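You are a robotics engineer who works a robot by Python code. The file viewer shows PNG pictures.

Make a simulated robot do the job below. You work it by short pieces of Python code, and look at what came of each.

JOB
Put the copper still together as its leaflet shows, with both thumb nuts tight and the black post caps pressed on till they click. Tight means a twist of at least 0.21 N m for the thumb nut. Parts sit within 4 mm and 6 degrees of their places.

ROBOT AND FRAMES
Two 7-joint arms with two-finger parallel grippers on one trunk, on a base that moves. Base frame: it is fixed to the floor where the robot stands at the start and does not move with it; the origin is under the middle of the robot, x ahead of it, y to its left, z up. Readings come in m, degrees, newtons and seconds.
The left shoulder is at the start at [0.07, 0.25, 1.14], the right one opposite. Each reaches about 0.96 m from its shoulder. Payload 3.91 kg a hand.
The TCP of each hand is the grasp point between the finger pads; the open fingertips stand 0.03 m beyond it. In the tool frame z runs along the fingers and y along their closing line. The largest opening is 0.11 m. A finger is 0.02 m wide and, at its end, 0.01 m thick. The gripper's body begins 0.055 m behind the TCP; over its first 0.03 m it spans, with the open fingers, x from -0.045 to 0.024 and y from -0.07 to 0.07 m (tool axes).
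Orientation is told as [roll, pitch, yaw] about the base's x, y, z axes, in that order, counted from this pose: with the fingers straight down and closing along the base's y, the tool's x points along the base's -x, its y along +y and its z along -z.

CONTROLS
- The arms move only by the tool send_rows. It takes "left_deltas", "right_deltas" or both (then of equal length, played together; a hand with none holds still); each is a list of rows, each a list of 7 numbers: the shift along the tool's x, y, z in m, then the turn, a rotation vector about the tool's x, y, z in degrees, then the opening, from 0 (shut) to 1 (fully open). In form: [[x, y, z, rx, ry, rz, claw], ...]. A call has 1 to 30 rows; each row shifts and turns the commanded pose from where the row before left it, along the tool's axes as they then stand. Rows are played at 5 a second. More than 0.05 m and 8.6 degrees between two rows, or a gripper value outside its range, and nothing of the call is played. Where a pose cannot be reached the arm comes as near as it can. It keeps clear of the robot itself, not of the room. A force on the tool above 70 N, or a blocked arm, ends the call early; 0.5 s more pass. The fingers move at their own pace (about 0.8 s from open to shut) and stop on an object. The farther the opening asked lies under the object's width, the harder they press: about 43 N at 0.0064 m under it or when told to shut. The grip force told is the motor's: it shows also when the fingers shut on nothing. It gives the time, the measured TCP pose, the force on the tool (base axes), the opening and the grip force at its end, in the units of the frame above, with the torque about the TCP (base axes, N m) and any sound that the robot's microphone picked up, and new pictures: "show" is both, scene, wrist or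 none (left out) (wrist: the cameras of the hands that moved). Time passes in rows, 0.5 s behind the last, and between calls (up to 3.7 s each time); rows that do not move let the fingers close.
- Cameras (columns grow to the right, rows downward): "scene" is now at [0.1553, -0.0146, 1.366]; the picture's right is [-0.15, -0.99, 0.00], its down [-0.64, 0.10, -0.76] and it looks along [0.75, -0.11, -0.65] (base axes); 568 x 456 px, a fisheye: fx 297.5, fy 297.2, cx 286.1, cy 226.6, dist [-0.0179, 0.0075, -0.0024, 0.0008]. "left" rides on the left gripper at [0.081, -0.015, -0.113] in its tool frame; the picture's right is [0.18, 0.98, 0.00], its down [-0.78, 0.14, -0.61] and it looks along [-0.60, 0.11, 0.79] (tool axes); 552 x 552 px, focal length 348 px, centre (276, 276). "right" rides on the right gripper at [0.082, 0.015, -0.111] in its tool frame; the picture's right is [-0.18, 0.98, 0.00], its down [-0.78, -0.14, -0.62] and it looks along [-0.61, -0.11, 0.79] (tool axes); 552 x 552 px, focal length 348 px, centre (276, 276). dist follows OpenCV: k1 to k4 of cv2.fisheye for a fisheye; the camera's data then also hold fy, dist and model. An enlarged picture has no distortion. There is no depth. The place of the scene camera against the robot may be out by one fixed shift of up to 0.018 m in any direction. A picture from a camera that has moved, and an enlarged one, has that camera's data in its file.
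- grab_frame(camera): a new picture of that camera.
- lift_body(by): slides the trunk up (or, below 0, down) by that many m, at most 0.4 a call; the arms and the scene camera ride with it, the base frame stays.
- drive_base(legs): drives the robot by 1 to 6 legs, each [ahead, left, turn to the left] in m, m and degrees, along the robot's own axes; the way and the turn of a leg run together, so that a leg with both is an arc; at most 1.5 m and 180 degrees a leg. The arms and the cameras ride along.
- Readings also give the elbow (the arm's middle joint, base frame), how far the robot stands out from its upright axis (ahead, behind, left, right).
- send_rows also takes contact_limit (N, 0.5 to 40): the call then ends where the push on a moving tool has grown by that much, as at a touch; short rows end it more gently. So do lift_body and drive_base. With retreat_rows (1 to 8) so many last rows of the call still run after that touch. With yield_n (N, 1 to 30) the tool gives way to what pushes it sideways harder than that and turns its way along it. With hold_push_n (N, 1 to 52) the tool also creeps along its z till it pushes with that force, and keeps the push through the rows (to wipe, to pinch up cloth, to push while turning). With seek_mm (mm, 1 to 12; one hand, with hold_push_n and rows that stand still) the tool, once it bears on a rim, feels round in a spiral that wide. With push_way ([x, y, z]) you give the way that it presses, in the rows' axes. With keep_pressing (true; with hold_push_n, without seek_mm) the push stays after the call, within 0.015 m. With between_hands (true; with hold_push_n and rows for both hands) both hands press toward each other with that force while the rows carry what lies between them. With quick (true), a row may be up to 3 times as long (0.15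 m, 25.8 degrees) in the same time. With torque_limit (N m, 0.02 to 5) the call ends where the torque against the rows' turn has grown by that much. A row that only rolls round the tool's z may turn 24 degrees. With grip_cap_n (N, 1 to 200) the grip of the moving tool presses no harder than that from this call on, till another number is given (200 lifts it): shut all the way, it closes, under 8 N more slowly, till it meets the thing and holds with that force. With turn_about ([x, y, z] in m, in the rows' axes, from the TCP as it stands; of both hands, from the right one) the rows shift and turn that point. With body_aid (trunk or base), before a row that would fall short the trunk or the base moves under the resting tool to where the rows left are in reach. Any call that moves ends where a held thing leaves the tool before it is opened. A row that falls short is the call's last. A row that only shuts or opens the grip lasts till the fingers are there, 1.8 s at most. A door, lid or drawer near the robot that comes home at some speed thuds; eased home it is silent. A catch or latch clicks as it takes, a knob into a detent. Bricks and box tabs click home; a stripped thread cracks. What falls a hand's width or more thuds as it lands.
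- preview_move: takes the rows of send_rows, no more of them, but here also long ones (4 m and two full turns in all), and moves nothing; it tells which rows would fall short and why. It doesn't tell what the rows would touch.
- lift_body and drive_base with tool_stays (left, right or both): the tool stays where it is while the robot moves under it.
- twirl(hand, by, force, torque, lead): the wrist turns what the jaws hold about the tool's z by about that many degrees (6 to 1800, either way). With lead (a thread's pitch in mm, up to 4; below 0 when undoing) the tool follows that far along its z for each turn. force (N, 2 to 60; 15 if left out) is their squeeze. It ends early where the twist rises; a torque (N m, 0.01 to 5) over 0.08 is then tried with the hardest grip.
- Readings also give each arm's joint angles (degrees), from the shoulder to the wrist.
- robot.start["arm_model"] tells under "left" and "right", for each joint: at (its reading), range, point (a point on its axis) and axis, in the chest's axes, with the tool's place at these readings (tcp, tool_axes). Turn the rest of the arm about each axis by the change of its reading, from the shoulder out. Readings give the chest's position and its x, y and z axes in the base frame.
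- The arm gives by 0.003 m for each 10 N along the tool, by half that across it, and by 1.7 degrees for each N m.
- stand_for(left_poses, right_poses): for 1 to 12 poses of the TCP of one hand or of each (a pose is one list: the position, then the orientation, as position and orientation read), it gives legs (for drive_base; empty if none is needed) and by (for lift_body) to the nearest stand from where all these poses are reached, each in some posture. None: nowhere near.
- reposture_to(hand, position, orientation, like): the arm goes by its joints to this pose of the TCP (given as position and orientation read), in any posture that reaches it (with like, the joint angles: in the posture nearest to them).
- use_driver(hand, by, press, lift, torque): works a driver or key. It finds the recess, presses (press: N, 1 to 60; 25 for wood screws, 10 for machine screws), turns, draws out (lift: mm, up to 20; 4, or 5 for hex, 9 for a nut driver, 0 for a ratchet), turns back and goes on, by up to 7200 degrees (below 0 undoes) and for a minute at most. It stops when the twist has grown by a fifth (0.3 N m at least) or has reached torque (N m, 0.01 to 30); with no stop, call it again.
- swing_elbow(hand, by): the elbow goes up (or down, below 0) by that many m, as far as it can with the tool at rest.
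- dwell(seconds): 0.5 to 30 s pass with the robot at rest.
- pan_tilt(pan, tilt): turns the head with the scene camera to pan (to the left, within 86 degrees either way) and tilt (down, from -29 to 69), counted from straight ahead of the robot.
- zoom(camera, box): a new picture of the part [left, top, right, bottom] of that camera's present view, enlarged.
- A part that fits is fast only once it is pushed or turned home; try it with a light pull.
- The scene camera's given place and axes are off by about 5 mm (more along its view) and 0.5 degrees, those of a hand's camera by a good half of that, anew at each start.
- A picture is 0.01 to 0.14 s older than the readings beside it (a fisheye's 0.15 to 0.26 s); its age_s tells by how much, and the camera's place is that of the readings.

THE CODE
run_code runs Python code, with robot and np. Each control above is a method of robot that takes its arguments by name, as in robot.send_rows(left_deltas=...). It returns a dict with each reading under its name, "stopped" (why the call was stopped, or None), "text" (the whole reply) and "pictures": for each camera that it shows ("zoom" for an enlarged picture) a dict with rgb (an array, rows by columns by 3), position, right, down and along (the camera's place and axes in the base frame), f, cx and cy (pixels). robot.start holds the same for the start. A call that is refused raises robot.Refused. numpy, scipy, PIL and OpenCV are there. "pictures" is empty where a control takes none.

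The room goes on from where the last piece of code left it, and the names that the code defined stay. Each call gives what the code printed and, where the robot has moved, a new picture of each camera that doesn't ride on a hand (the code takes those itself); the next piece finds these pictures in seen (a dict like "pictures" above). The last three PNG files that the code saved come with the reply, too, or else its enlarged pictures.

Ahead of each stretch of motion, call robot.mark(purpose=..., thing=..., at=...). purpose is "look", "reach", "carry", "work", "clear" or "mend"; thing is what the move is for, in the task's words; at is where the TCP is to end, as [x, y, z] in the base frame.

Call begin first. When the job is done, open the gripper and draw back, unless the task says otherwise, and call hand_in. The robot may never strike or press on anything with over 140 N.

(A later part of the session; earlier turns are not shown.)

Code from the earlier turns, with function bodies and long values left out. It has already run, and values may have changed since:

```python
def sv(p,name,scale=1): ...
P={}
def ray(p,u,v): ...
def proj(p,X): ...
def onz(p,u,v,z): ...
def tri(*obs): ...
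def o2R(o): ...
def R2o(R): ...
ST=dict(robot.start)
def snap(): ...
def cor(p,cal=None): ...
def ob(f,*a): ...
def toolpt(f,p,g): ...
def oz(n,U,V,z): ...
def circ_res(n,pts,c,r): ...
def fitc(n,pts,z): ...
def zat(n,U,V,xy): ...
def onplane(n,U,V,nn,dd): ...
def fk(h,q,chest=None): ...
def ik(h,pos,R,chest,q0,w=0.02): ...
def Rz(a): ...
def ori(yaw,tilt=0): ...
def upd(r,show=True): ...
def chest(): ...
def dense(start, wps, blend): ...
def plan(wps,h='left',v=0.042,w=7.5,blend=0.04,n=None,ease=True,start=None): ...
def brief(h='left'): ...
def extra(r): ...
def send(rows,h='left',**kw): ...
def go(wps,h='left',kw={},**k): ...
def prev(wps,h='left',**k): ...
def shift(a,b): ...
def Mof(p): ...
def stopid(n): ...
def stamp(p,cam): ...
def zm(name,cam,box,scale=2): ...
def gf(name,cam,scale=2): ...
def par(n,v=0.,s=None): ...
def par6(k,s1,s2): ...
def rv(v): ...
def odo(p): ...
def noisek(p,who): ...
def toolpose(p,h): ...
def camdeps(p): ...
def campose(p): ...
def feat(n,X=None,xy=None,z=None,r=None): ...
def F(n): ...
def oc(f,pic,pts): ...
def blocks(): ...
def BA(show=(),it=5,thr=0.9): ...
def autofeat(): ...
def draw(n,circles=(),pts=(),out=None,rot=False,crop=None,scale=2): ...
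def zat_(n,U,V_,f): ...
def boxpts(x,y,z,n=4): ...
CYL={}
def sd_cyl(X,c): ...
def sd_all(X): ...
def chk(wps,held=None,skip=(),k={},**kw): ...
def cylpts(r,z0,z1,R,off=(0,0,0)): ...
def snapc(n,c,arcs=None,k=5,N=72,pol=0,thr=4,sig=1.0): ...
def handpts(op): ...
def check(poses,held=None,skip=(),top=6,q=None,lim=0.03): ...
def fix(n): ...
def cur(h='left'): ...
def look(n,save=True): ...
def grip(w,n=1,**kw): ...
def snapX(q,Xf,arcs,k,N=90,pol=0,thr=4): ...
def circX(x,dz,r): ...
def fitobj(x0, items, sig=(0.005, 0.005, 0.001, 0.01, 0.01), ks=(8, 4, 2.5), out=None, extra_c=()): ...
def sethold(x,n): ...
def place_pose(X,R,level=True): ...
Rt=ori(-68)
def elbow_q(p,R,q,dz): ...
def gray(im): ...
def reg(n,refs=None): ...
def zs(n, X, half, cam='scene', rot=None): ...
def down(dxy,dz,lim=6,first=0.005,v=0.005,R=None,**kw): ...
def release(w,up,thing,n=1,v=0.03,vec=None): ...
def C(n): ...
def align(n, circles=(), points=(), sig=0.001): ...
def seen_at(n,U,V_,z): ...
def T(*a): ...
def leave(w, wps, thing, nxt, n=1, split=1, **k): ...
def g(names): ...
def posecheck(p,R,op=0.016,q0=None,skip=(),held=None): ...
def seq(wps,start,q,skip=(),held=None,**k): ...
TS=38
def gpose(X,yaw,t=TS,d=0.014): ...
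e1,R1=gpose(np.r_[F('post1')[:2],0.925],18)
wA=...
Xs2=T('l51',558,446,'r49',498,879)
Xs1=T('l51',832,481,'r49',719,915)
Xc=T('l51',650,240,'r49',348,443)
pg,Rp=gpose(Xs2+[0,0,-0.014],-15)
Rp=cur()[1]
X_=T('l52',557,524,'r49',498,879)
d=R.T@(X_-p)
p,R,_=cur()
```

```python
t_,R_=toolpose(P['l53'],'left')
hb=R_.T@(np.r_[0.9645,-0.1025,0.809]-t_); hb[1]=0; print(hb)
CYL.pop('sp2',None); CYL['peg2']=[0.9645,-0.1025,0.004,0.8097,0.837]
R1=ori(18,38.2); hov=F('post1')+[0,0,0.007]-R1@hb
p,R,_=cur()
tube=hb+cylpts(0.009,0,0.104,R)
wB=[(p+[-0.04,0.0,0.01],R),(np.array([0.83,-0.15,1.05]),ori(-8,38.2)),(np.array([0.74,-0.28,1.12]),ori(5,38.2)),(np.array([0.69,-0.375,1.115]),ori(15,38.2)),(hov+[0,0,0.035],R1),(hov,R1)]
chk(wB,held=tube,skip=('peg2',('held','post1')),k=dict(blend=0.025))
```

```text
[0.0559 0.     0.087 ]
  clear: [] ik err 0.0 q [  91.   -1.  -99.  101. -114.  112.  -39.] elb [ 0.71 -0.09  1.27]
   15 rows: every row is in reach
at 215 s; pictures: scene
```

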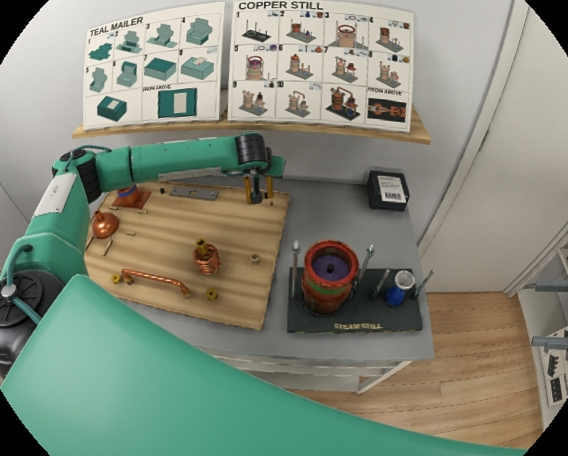

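```python
R1=ori(13,38.2); hov=F('post1')+[0,0,0.008]-R1@hb
wB=[(p+[-0.04,0.0,0.01],R),(np.array([0.83,-0.15,1.05]),ori(-8,38.2)),(np.array([0.74,-0.28,1.12]),ori(3,38.2)),(np.array([0.69,-0.375,1.115]),ori(11,38.2)),(hov+[0,0,0.035],R1),(hov,R1)]
chk(wB+[(hov-[0,0,0.123],R1)],held=tube,skip=('peg2',('held','post1'),('held','board')),k=dict(blend=0.025),lim=0.04)
go(wB,blend=0.025)
look('l55',False); zm('l55a','left',[240,0,360,120]); zs('s55',F('post1'),25); zs('r55',F('post1'),46,'right')
```

```text
clear: [(('finger', 'post1'), -4, 16), (('finger', 'flask'), 21, 17), (('held', 'flask'), 23, 17), (('cam', 'rod1'), 31, 4), (('finger', 'rod2c'), 32, 14), (('body', 'rod2c'), 32, 16)] ik err 0.0 q [  80.   -1. -108.   97. -127.  104.  -40.] elb [ 0.7  -0.09  1.19]
   18 rows: every row is in reach
   >> left joints allow a turn about the tool's z of: [130.0, -210.0]
t 218.3 stop None | left [0.6213, -0.3661, 1.0628] [0.3, -38.1, 12.7] F [0.1, -1.0, -0.4] T [-0.02, 0.02, 0.04] op 0.0172 gf 34.1 
   q [104.0, -2.8, -109.4, 103.5, -104.0, 97.9, -37.0] elb [0.6961, -0.1005, 1.3523] chest z 1.2624
   err mm [-2.6 -3.3  2.6] deg [ 0.21  0.15 -0.11] 15 rows
  est [ 0.6221 -0.3658  1.0608] [  0.32 -38.08  12.48] reading-est mm [-0.8 -0.3  2. ]
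  reg s55 (np.int64(5), 's4a', array([  6.8276, -11.828 ], dtype=float32))
  reg r55 (np.int64(15), 'r5a', array([-0.1059, -1.1661], dtype=float32))
at 218 s; pictures: scene, l55a.png, s55.png, r55.png
```

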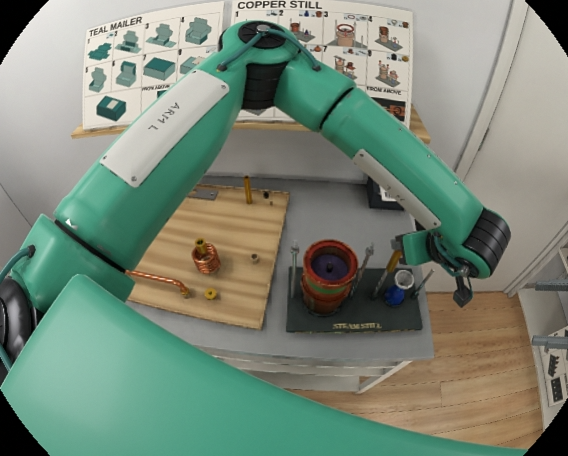

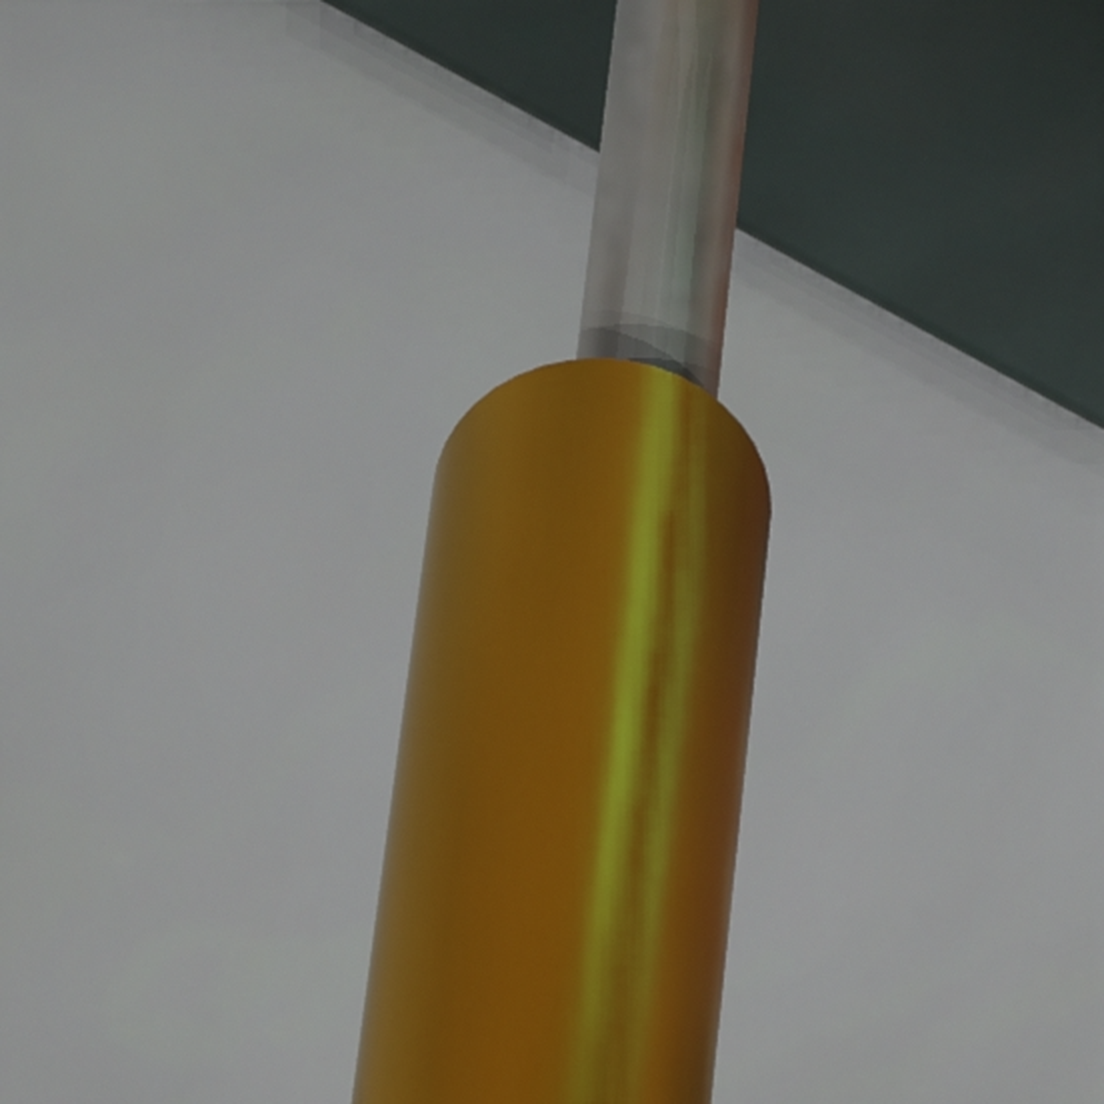

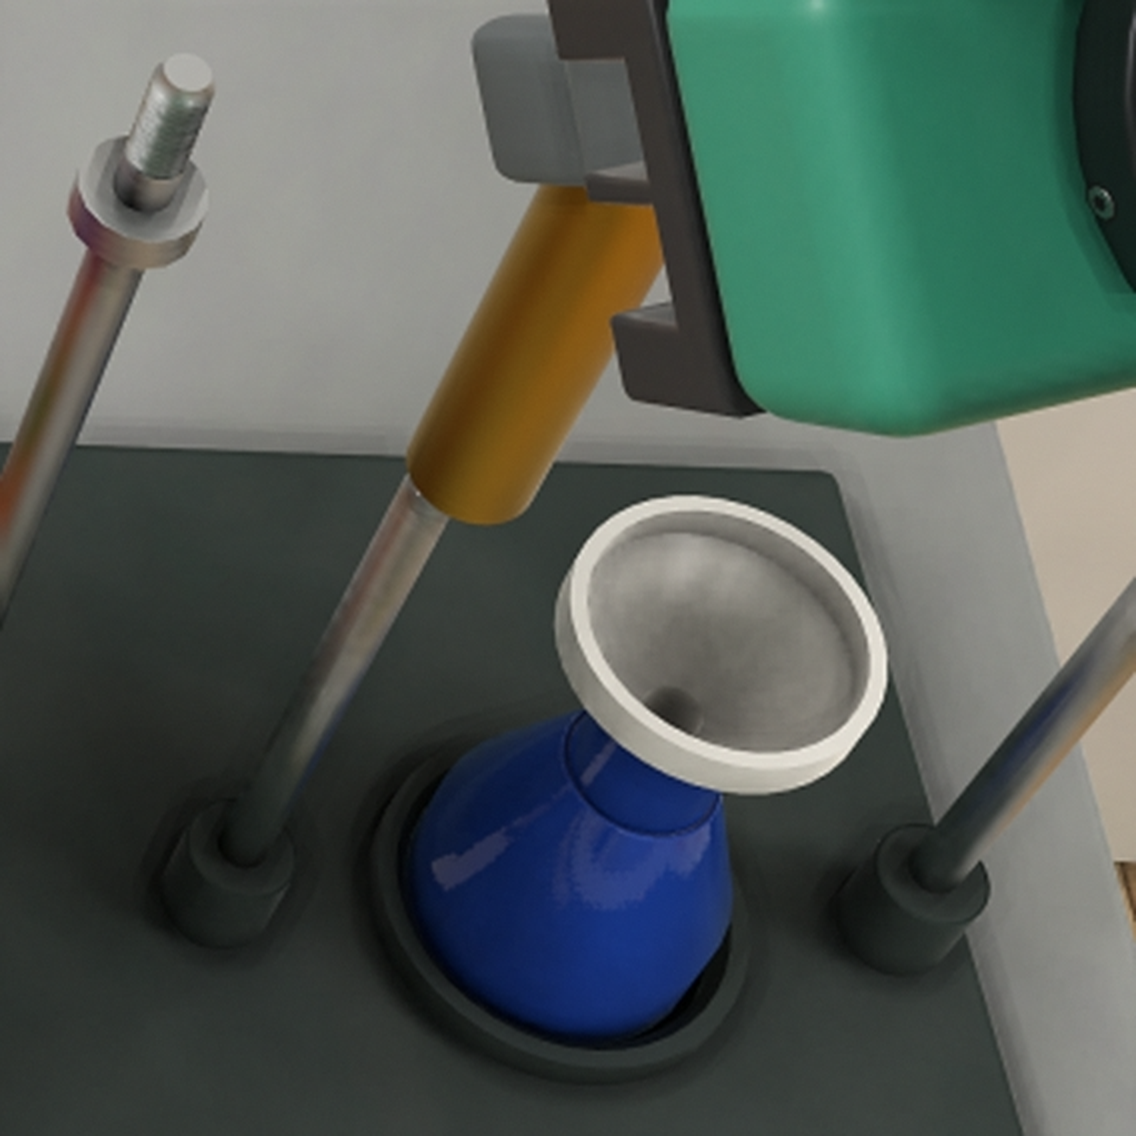

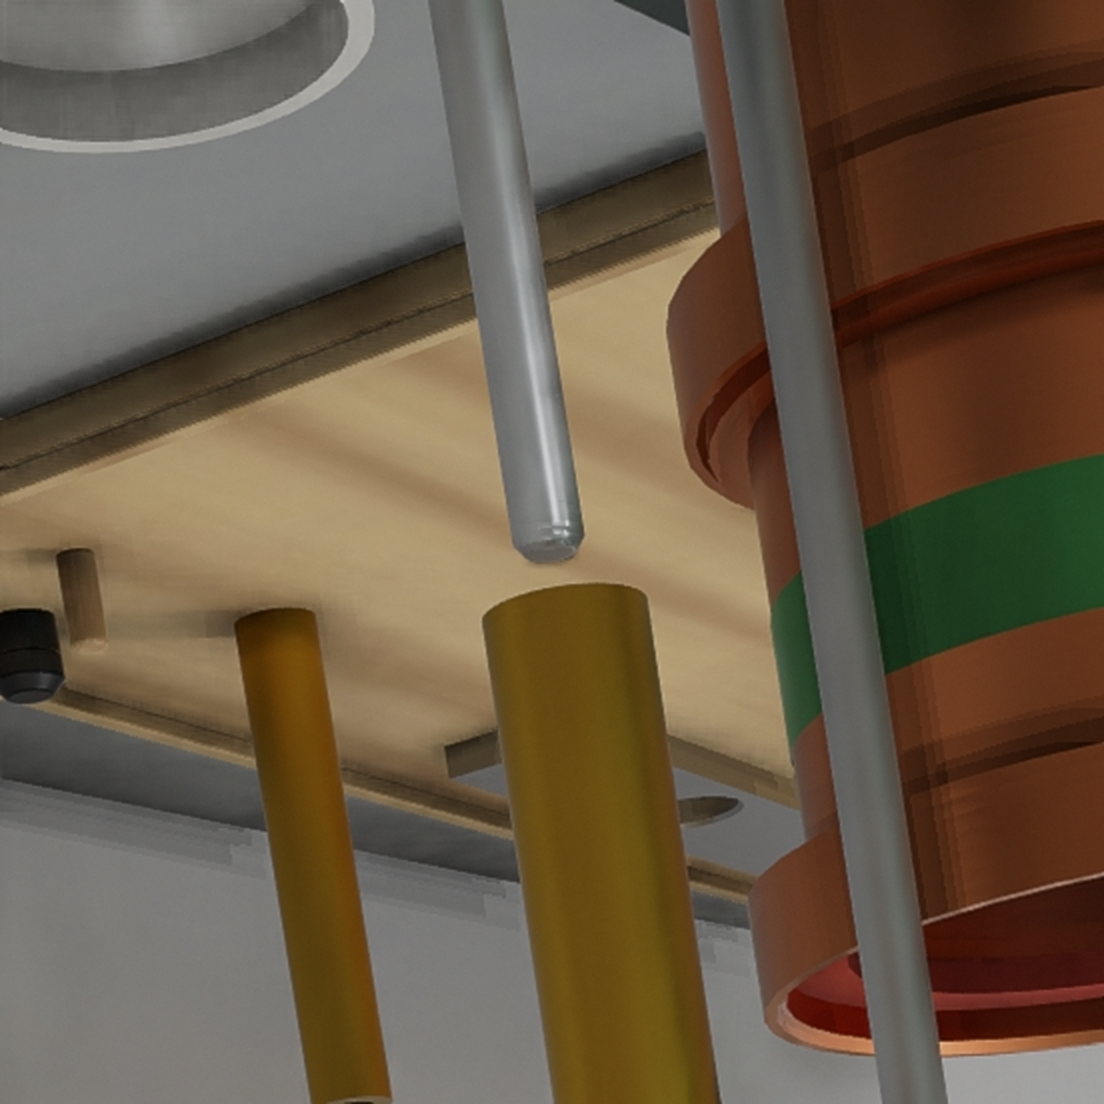

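```python
from scipy.ndimage import map_coordinates, gaussian_filter
def sil(n,X0,r,z0,z1,rng=0.004,N=12,dr=0.0005):
    # lateral place of an upright cylinder's axis in picture n (paired silhouette edges)
    q=C(n); im=gaussian_filter(q['rgb'].astype(float),(0.7,0.7,0)); v=np.array(X0[:2])-q['position'][:2]; v/=np.linalg.norm(v); u=np.array([-v[1],v[0],0])
    s=np.arange(-rng-r-0.002,rng+r+0.002,0.00005); out=[]
    zz=np.linspace(z0,z1,N)
    G=[]
    for z in zz:
        uv=proj(q,np.r_[X0[:2],z]+s[:,None]*u); pr=np.stack([map_coordinates(im[...,c],[uv[:,1]-0.5,uv[:,0]-0.5],order=1,mode='nearest') for c in range(3)],1)
        gr=np.linalg.norm(np.gradient(pr,axis=0),axis=1); G.append(np.sqrt(gr/(gr.max()+1e-9)))
    G=np.array(G).mean(0); best=(-1,)
    for rr in np.arange(r-dr,r+dr+1e-9,0.00005):
        o=np.arange(-rng,rng,0.00005); sc=np.interp(o-rr,s,G)+np.interp(o+rr,s,G); i=sc.argmax()
        if sc[i]>best[0]: best=(sc[i],o[i],rr)
    return u[:2],best[1],best[2],best[0]
def relaxis(pics,X0,A,B,verbose=True):
    # A,B = (r,z0,z1) of the fixed and of the held cylinder; gives xy offset held - fixed
    U=[];d=[]
    for n in pics:
        a=A[n] if isinstance(A,dict) else A; b=B[n] if isinstance(B,dict) else B
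        u,oa,ra,sa=sil(n,X0,*a); _,ob_,rb,sb=sil(n,X0,*b); U.append(u); d.append(ob_-oa)
        if verbose: print('  ',n,'u',u.round(2),'fixed %.2f (r %.2f, %.2f) held %.2f (r %.2f, %.2f) diff %.2f'%(oa*1e3,ra*1e3,sa,ob_*1e3,rb*1e3,sb,(ob_-oa)*1e3))
    U=np.array(U); x=np.linalg.lstsq(U,np.array(d),rcond=None)[0]; print('   offset mm',(x*1e3).round(2),'res',((U@x-d)*1e3).round(2)); return x
dxy=relaxis(['l55a','s55','r55'],F('post1'),(0.004,0.925,0.944,0.005),(0.009,0.963,0.98,0.007))
relaxis(['s55','r55'],F('post1'),(0.004,0.925,0.944,0.005),(0.009,0.99,1.01,0.007))
```

```text
l55a u [-0.36  0.93] fixed -0.10 (r 4.00, 1.48) held -1.85 (r 9.25, 1.77) diff -1.75
   s55 u [0.59 0.81] fixed 0.60 (r 4.05, 1.88) held -2.80 (r 9.00, 1.68) diff -3.40
   r55 u [-0.78  0.63] fixed -0.15 (r 3.95, 1.80) held 0.30 (r 9.05, 1.48) diff 0.45
   offset mm [-2.43 -2.57] res [ 0.21 -0.11 -0.18]
   s55 u [0.59 0.81] fixed 0.60 (r 4.05, 1.88) held -2.55 (r 9.00, 1.52) diff -3.15
   r55 u [-0.78  0.63] fixed -0.15 (r 3.95, 1.80) held 0.10 (r 9.00, 1.78) diff 0.25
   offset mm [-2.18 -2.31] res [-0.  0.]
at 218 s; pictures: none, as the robot has not moved
```

```python
p,R,_=cur()
go([(p+[0.0025,0.0026,-0.004],R)],v=0.004,ease=False)
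look('l56',False); zm('l56a','left',[240,0,360,120]); zs('s56',F('post1'),25); zs('r56',F('post1'),46,'right')
dxy=relaxis(['l56a','s56','r56'],F('post1'),(0.004,0.92,0.938,0.004),(0.009,0.96,0.975,0.005))
```

```text
>> left joints allow a turn about the tool's z of: [130.0, -210.0]
t 219.1 stop None | left [0.6252, -0.3621, 1.0591] [0.3, -38.1, 12.7] F [0.7, 0.2, -1.0] T [0.03, 0.0, -0.01] op 0.0172 gf 34.0 
   q [103.7, -2.4, -109.8, 103.8, -104.5, 97.5, -37.0] elb [0.6976, -0.0999, 1.3491] chest z 1.2624
   err mm [0.6 1.1 2.3] deg [-0.01 -0.02  0.21] 2 rows
  est [ 0.6249 -0.3634  1.0582] [  0.3  -38.04  12.59] reading-est mm [0.3 1.3 0.9]
  reg s56 (np.int64(5), 's4a', array([  6.7785, -12.0713], dtype=float32))
  reg r56 (np.int64(11), 'r5a', array([-0.07  , -0.4866], dtype=float32))
   l56a u [-0.35  0.94] fixed -0.40 (r 4.00, 1.63) held -0.50 (r 9.00, 1.74) diff -0.10
   s56 u [0.59 0.81] fixed 0.60 (r 4.05, 1.87) held 0.05 (r 9.05, 1.66) diff -0.55
   r56 u [-0.78  0.63] fixed -0.10 (r 3.95, 1.77) held -0.20 (r 8.95, 1.55) diff -0.10
   offset mm [-0.31 -0.37] res [-0.14  0.07  0.11]
at 219 s; pictures: scene, l56a.png, s56.png, r56.png
```

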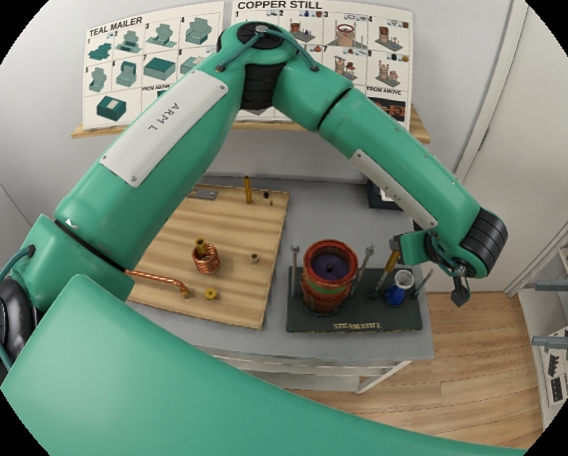

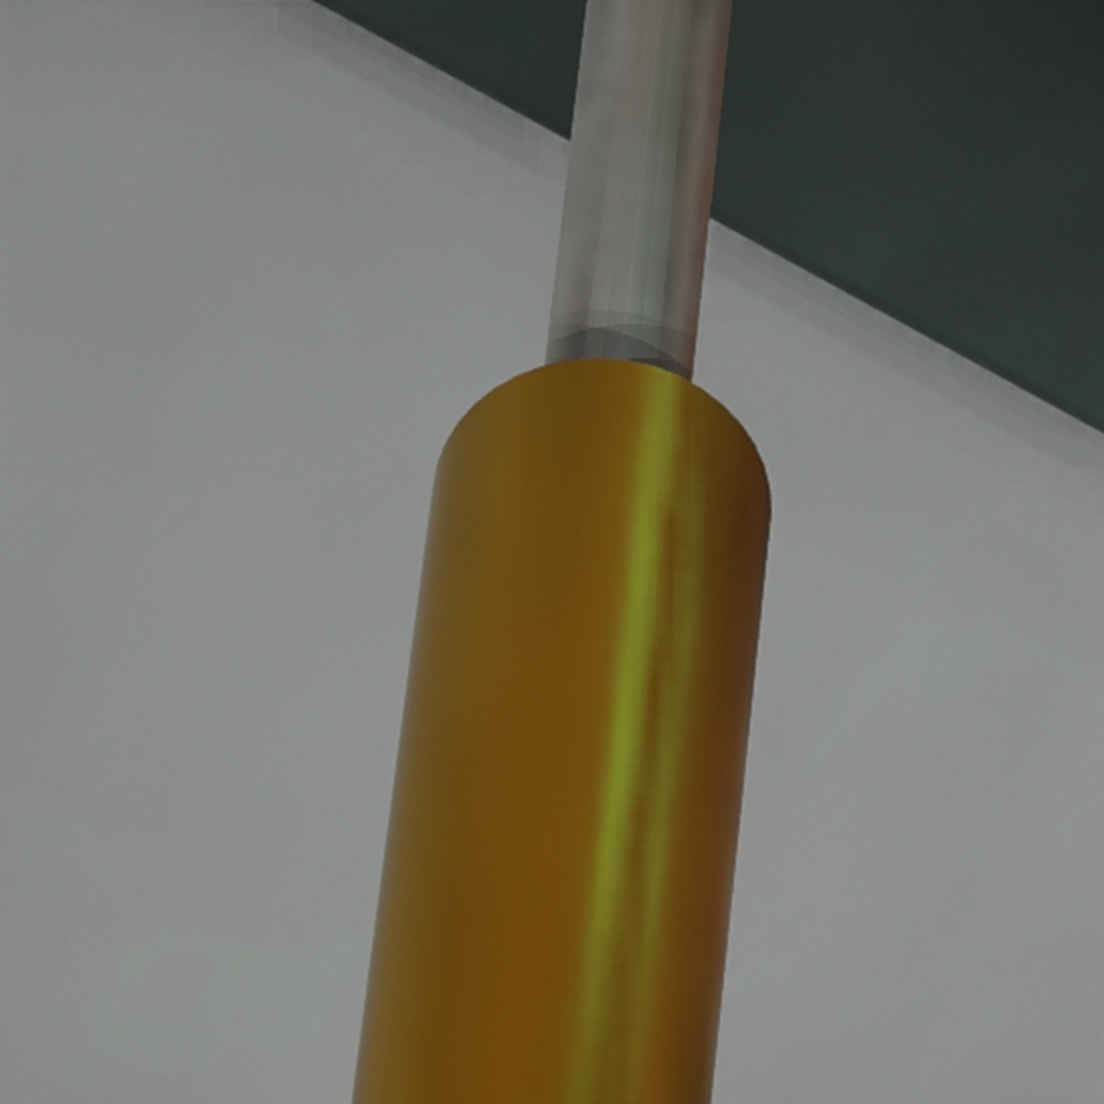

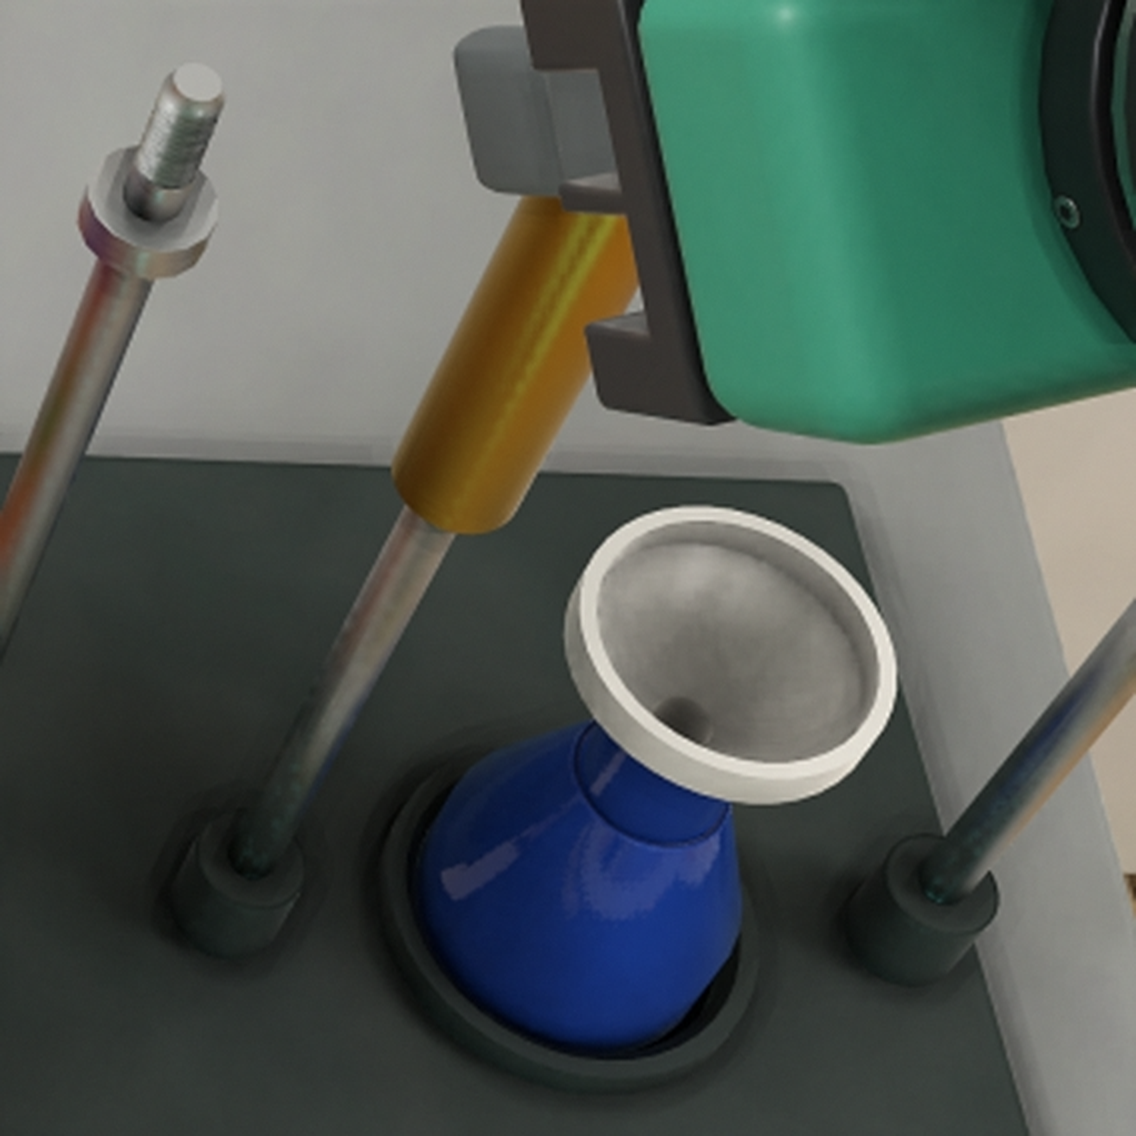

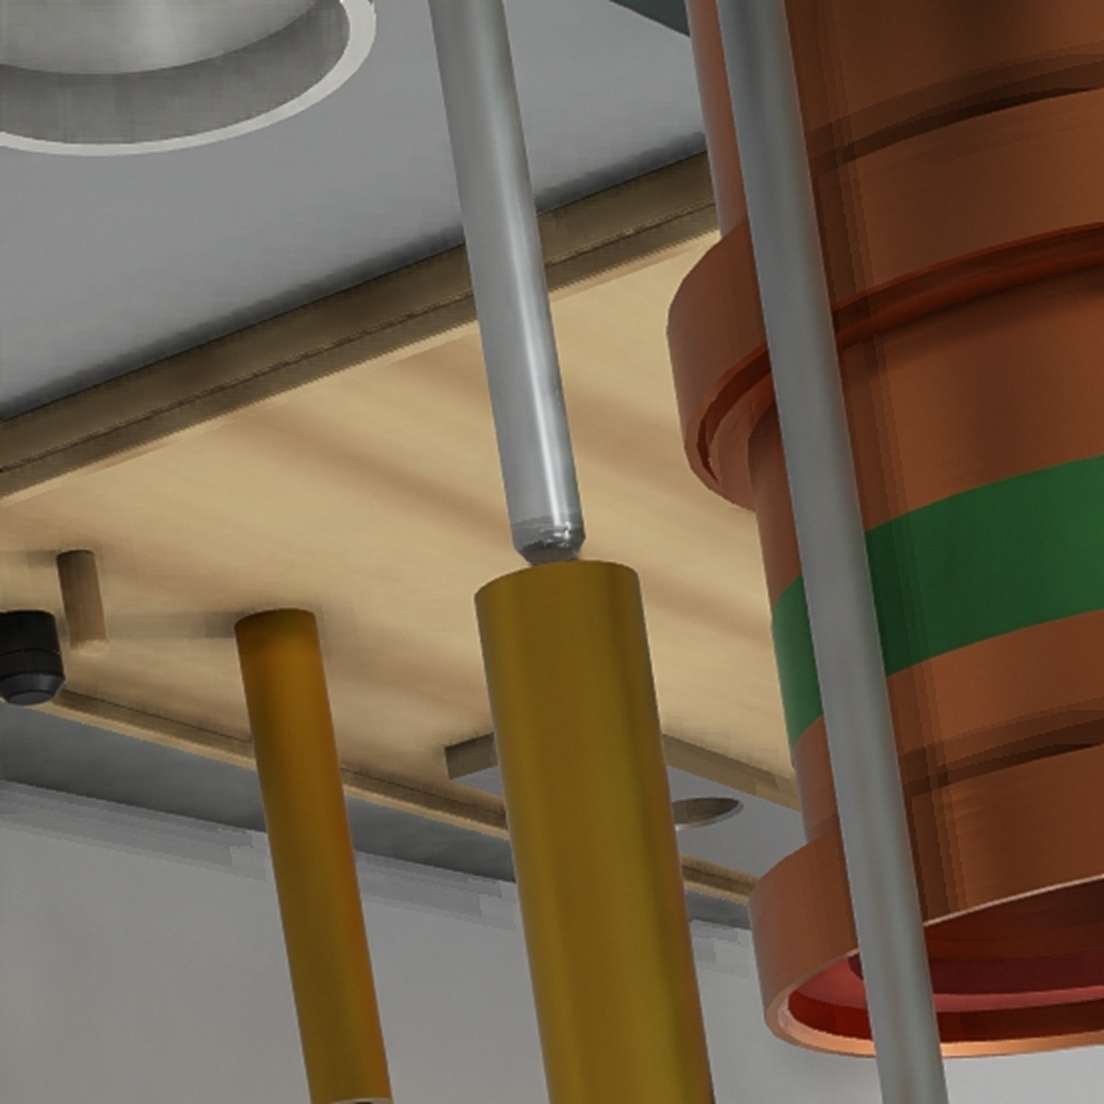

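```python
p0=cur()[0]
down((0.0002,0.0002),0.130,lim=7,first=0.004)
print((cur()[0]-p0)*1e3)
look('l57'); zs('r57',np.r_[F('post1')[:2],0.89],80,'right')
```

```text
>> left joints allow a turn about the tool's z of: [140.0, -220.0]
   >> stopped in row 26 (left hand): the force on the tool changed by as much as was asked; the commanded pose now lies on the row's line, as far along as the tool got
t 224.9 stop stopped in row 26 (left hand): the force on the tool changed by as much as was asked; the commanded pose now lies on the row's line, as far along as the tool got | left [0.6236, -0.3616, 0.9414] [0.3, -38.2, 12.6] F [-0.4, 0.2, -0.6] T [0.02, -0.05, -0.02] op 0.0172 gf 33.9 
   q [93.5, -6.0, -119.4, 98.7, -113.5, 91.7, -32.4] elb [0.6941, -0.1232, 1.2784] chest z 1.2622
   err mm [-1.5  1.6 13.2] deg [ 0.03 -0.16  0.01] 27 rows
[  -1.2674    1.8001 -116.78  ]
  est [ 0.6245 -0.3633  0.9388] [  0.32 -38.21  12.57] reading-est mm [-0.9  1.7  2.6]
  reg r57 (np.int64(9), 'r5a', array([0.2633, 0.0356], dtype=float32))
at 225 s; pictures: scene, l57.png, r57.png
```

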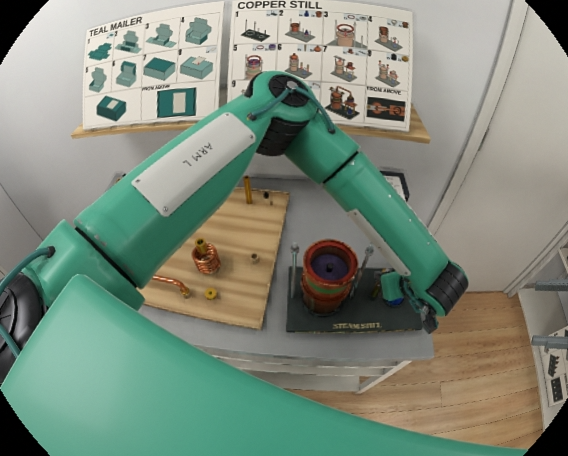

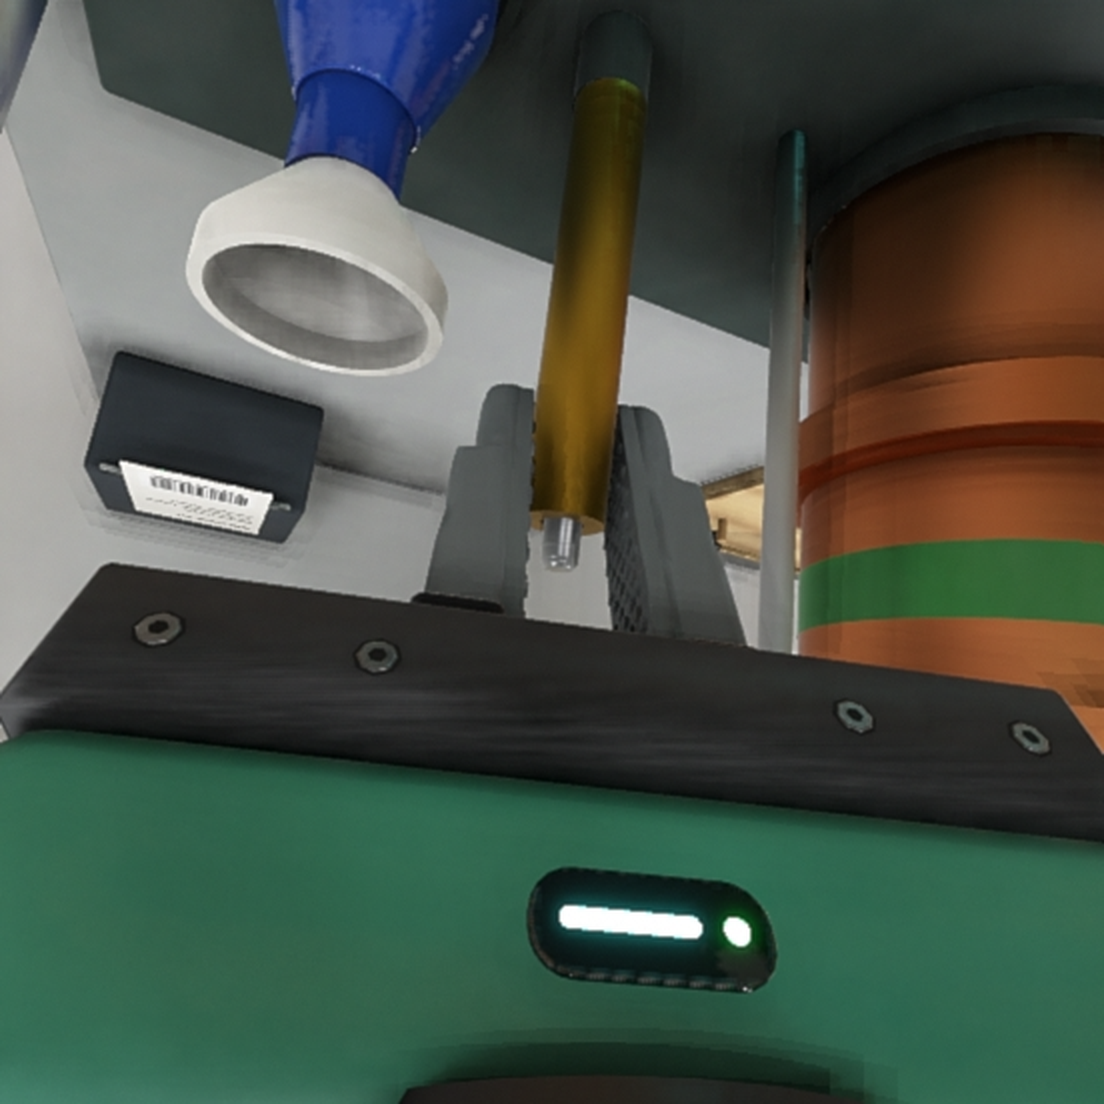

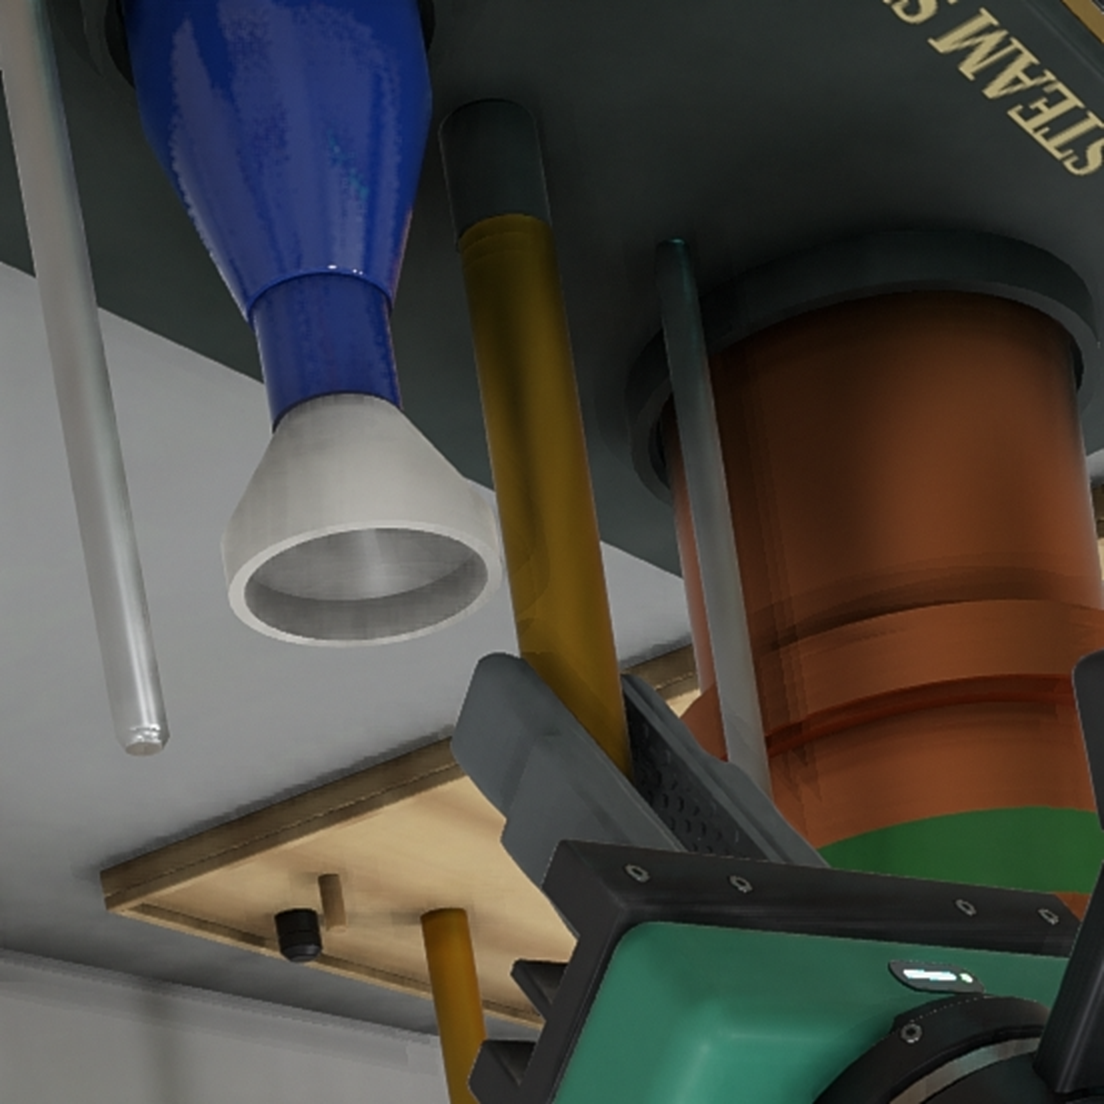

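```python
CYL['spA']=[*F('post1')[:2],0.009,0.81,0.94]
p,R,_=cur(); q=ST['left_joint angles']
pg2,Rp2=gpose(Xs1+[0,0,-0.014],-15)
a=p-0.035*R[:,2]
wC=[(np.array([0.595,-0.365,1.06]),ori(11,TS),0.035),(np.array([0.63,-0.31,1.135]),ori(8,TS),0.04),(np.array([0.76,-0.14,1.10]),ori(-5,TS),0.045),(pg2-0.11*Rp2[:,2],Rp2,0.045),(pg2-0.04*Rp2[:,2],Rp2,0.045)]
seq([(a,R,0.03)]+wC,(p,R,0.03),q,skip=('sp1','post1','spA'),blend=0.03)
release(0.03,0,'brass spacer tube',vec=a-p)
robot.mark(purpose='reach',thing='second brass spacer tube',at=pg2.tolist())
go(wC,blend=0.03)
look('l58'); draw('l58',pts=[Xs1,Xc])
```

```text
clear: [(('finger', 'flask'), 14, 0), (('finger', 'rod2'), 20, 3), (('finger', 'rod2c'), 26, 2)] ik err 0.0 q [ 100.   57. -130.  103. -139.   44.  -94.] elb [0.71 0.29 1.29]
     n 19 min [  94.   -7. -130.   99. -139.   44.  -96.] max [ 113.   62. -105.  130. -103.   99.  -32.]
   >> left joints allow a turn about the tool's z of: [140.0, -210.0]
t 226.4 stop None | left [0.6033, -0.3679, 0.9684] [0.4, -38.1, 13.1] F [-0.6, -0.1, 0.9] T [0.0, -0.02, -0.03] op 0.03 gf 0.2 
   q [95.4, -7.3, -116.5, 100.3, -110.4, 94.7, -31.2] elb [0.6869, -0.1333, 1.2911] chest z 1.2624
   >> left joints allow a turn about the tool's z of: [90.0, -330.0]
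t 231.1 stop None | left [0.9449, -0.0274, 0.9386] [0.0, -38.0, -15.1] F [0.7, -0.7, -0.1] T [0.01, -0.03, 0.02] op 0.044 gf 0.1 
   q [93.3, 58.1, -122.5, 103.0, -140.2, 46.3, -96.6] elb [0.7039, 0.3043, 1.2727] chest z 1.2687
   err mm [ 1.4 -0.9 -3.1] deg [ 0.  -0.  -0.1] 18 rows
  est [ 0.9455 -0.0287  0.9394] [  0.11 -38.14 -15.28] reading-est mm [-0.6  1.3 -0.8]
at 231 s; pictures: scene, l58.png
```

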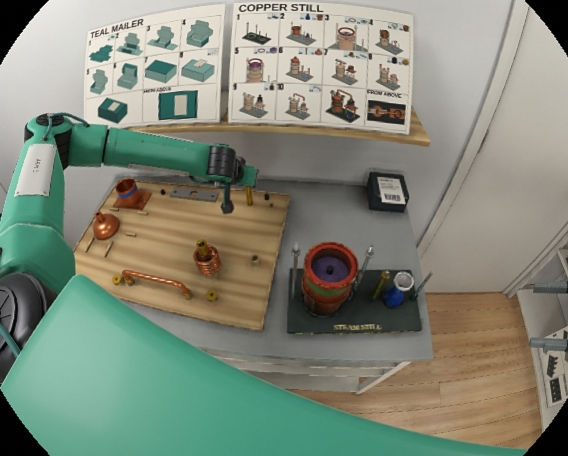

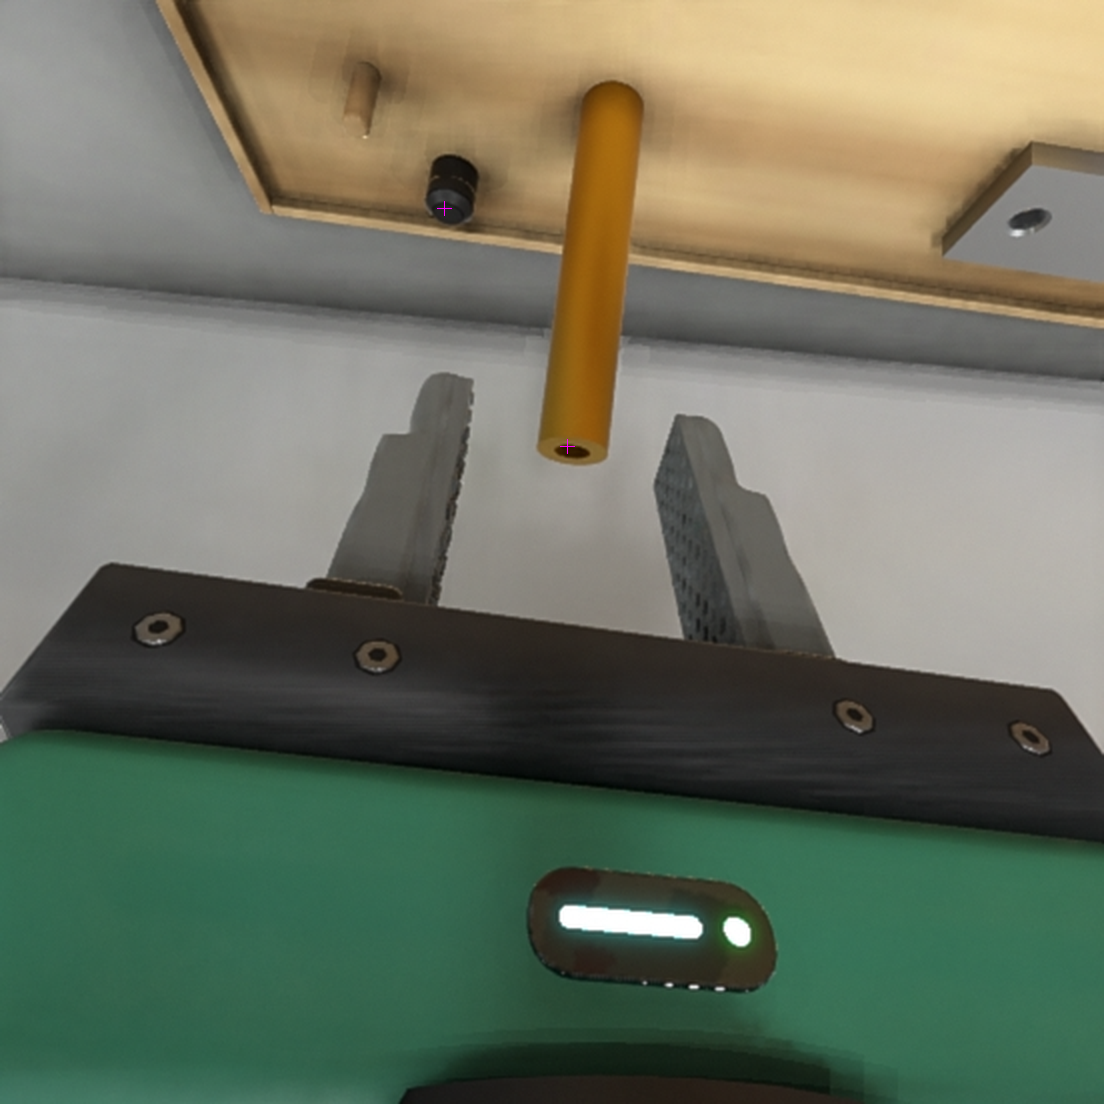

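```python
Xs1b=T('l58',573,450,'r49',719,915)
p,Rp,_=cur(); pg=Xs1b+[0,0,-0.015]-0.014*Rp[:,2]+[0,-0.0005,0]
go([(pg-0.015*Rp[:,2],Rp,0.04),(pg,Rp,0.03)],v=0.014,blend=0.005,kw=dict(contact_limit=5))
look('l59')
u,o,rr,sc=sil('l59',Xs1b,0.009,0.86,0.885,0.005); p,R,_=cur(); d=R.T@(Xs1b+np.r_[u*o,0]-p); print(o,rr,sc,d*1e3)
if not ST['stopped'] and abs(d[1])<0.004 and sc>1.2:
    send([[0,float(d[1]),0,0,0,0,0.025/0.11],[0,0,0,0,0,0,0]],grip_cap_n=35)
    look('l60',False)
    e2,R2=gpose(np.r_[F('post2')[:2],0.925],0)
    robot.mark(purpose='carry',thing='second brass spacer tube',at=e2.tolist())
    t_,R_=toolpose(P['l60'],'left')
    hb=R_.T@(np.r_[Xs1b[:2],0.809]-t_); hb[1]=0; print(hb)
    CYL.pop('sp1',None); CYL['peg1']=[*Xs1b[:2],0.004,0.8097,0.837]
    p,R,_=cur(); tube=hb+cylpts(0.009,0,0.104,R)
    R2=ori(0,38.1); hov=F('post2')+[0.001,0.001,0.007]-R2@hb
    wB=[(p+[0,0,0.045],R),(p+[-0.06,-0.01,0.065],R),(np.array([0.82,-0.13,1.07]),ori(-10,38.1)),(np.array([0.74,-0.30,1.12]),ori(-4,38.1)),(np.array([0.67,-0.45,1.11]),ori(0,38.1)),(hov+[0,0,0.03],R2),(hov,R2)]
    chk(wB+[(hov-[0,0,0.123],R2)],held=tube,skip=('peg1',('held','post2'),('finger','post2'),('held','board')),k=dict(blend=[0.008,0.025,0.025,0.025,0.025,0.02,0.001]),lim=0.04)
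```

```text
tri [ 0.9771 -0.0337  0.9133] [0.2 0.2]
   >> left joints allow a turn about the tool's z of: [90.0, -330.0]
t 233.4 stop None | left [0.9686, -0.0319, 0.9115] [-0.4, -37.9, -14.9] F [0.2, 0.7, 0.7] T [-0.01, -0.03, 0.01] op 0.0299 gf 0.1 
   q [89.8, 55.0, -122.1, 96.4, -140.2, 42.5, -96.7] elb [0.7142, 0.2832, 1.2628] chest z 1.2687
   err mm [-0.2  0.1  2.2] deg [-0.32  0.34  0.07] 5 rows
  est [ 0.9682 -0.032   0.9098] [ -0.17 -37.95 -15.04] reading-est mm [0.4 0.1 1.7]
-3.0357660829594124e-17 0.008749999999999997 1.8396641101663582 [-9.3045  0.6109  2.8248]
   >> left joints allow a turn about the tool's z of: [90.0, -330.0]
t 234.3 stop None | left [0.9684, -0.03, 0.9094] [-0.1, -38.2, -15.0] F [0.5, 0.4, -0.1] T [-0.02, 0.0, 0.0] op 0.0176 gf 33.9 
   q [89.7, 55.0, -122.0, 96.4, -140.7, 42.6, -96.5] elb [0.7117, 0.2821, 1.2585] chest z 1.2687
  est [ 0.9697 -0.0305  0.9076] [ -0.02 -38.06 -15.23] reading-est mm [-1.3  0.5  1.8]
[0.0544 0.     0.0826]
  clear: [(('finger', 'flask'), 19, 21), (('held', 'flask'), 22, 18), (('ring', 'shelf'), 25, 1), (('wrist', 'shelf'), 25, 0), (('forearm', 'shelf'), 33, 0)] ik err 0.0 q [  86.  -14. -115.   80. -122.   88.  -52.] elb [ 0.66 -0.17  1.23]
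   22 rows: every row is in reach
at 234 s; pictures: scene, l59.png
```

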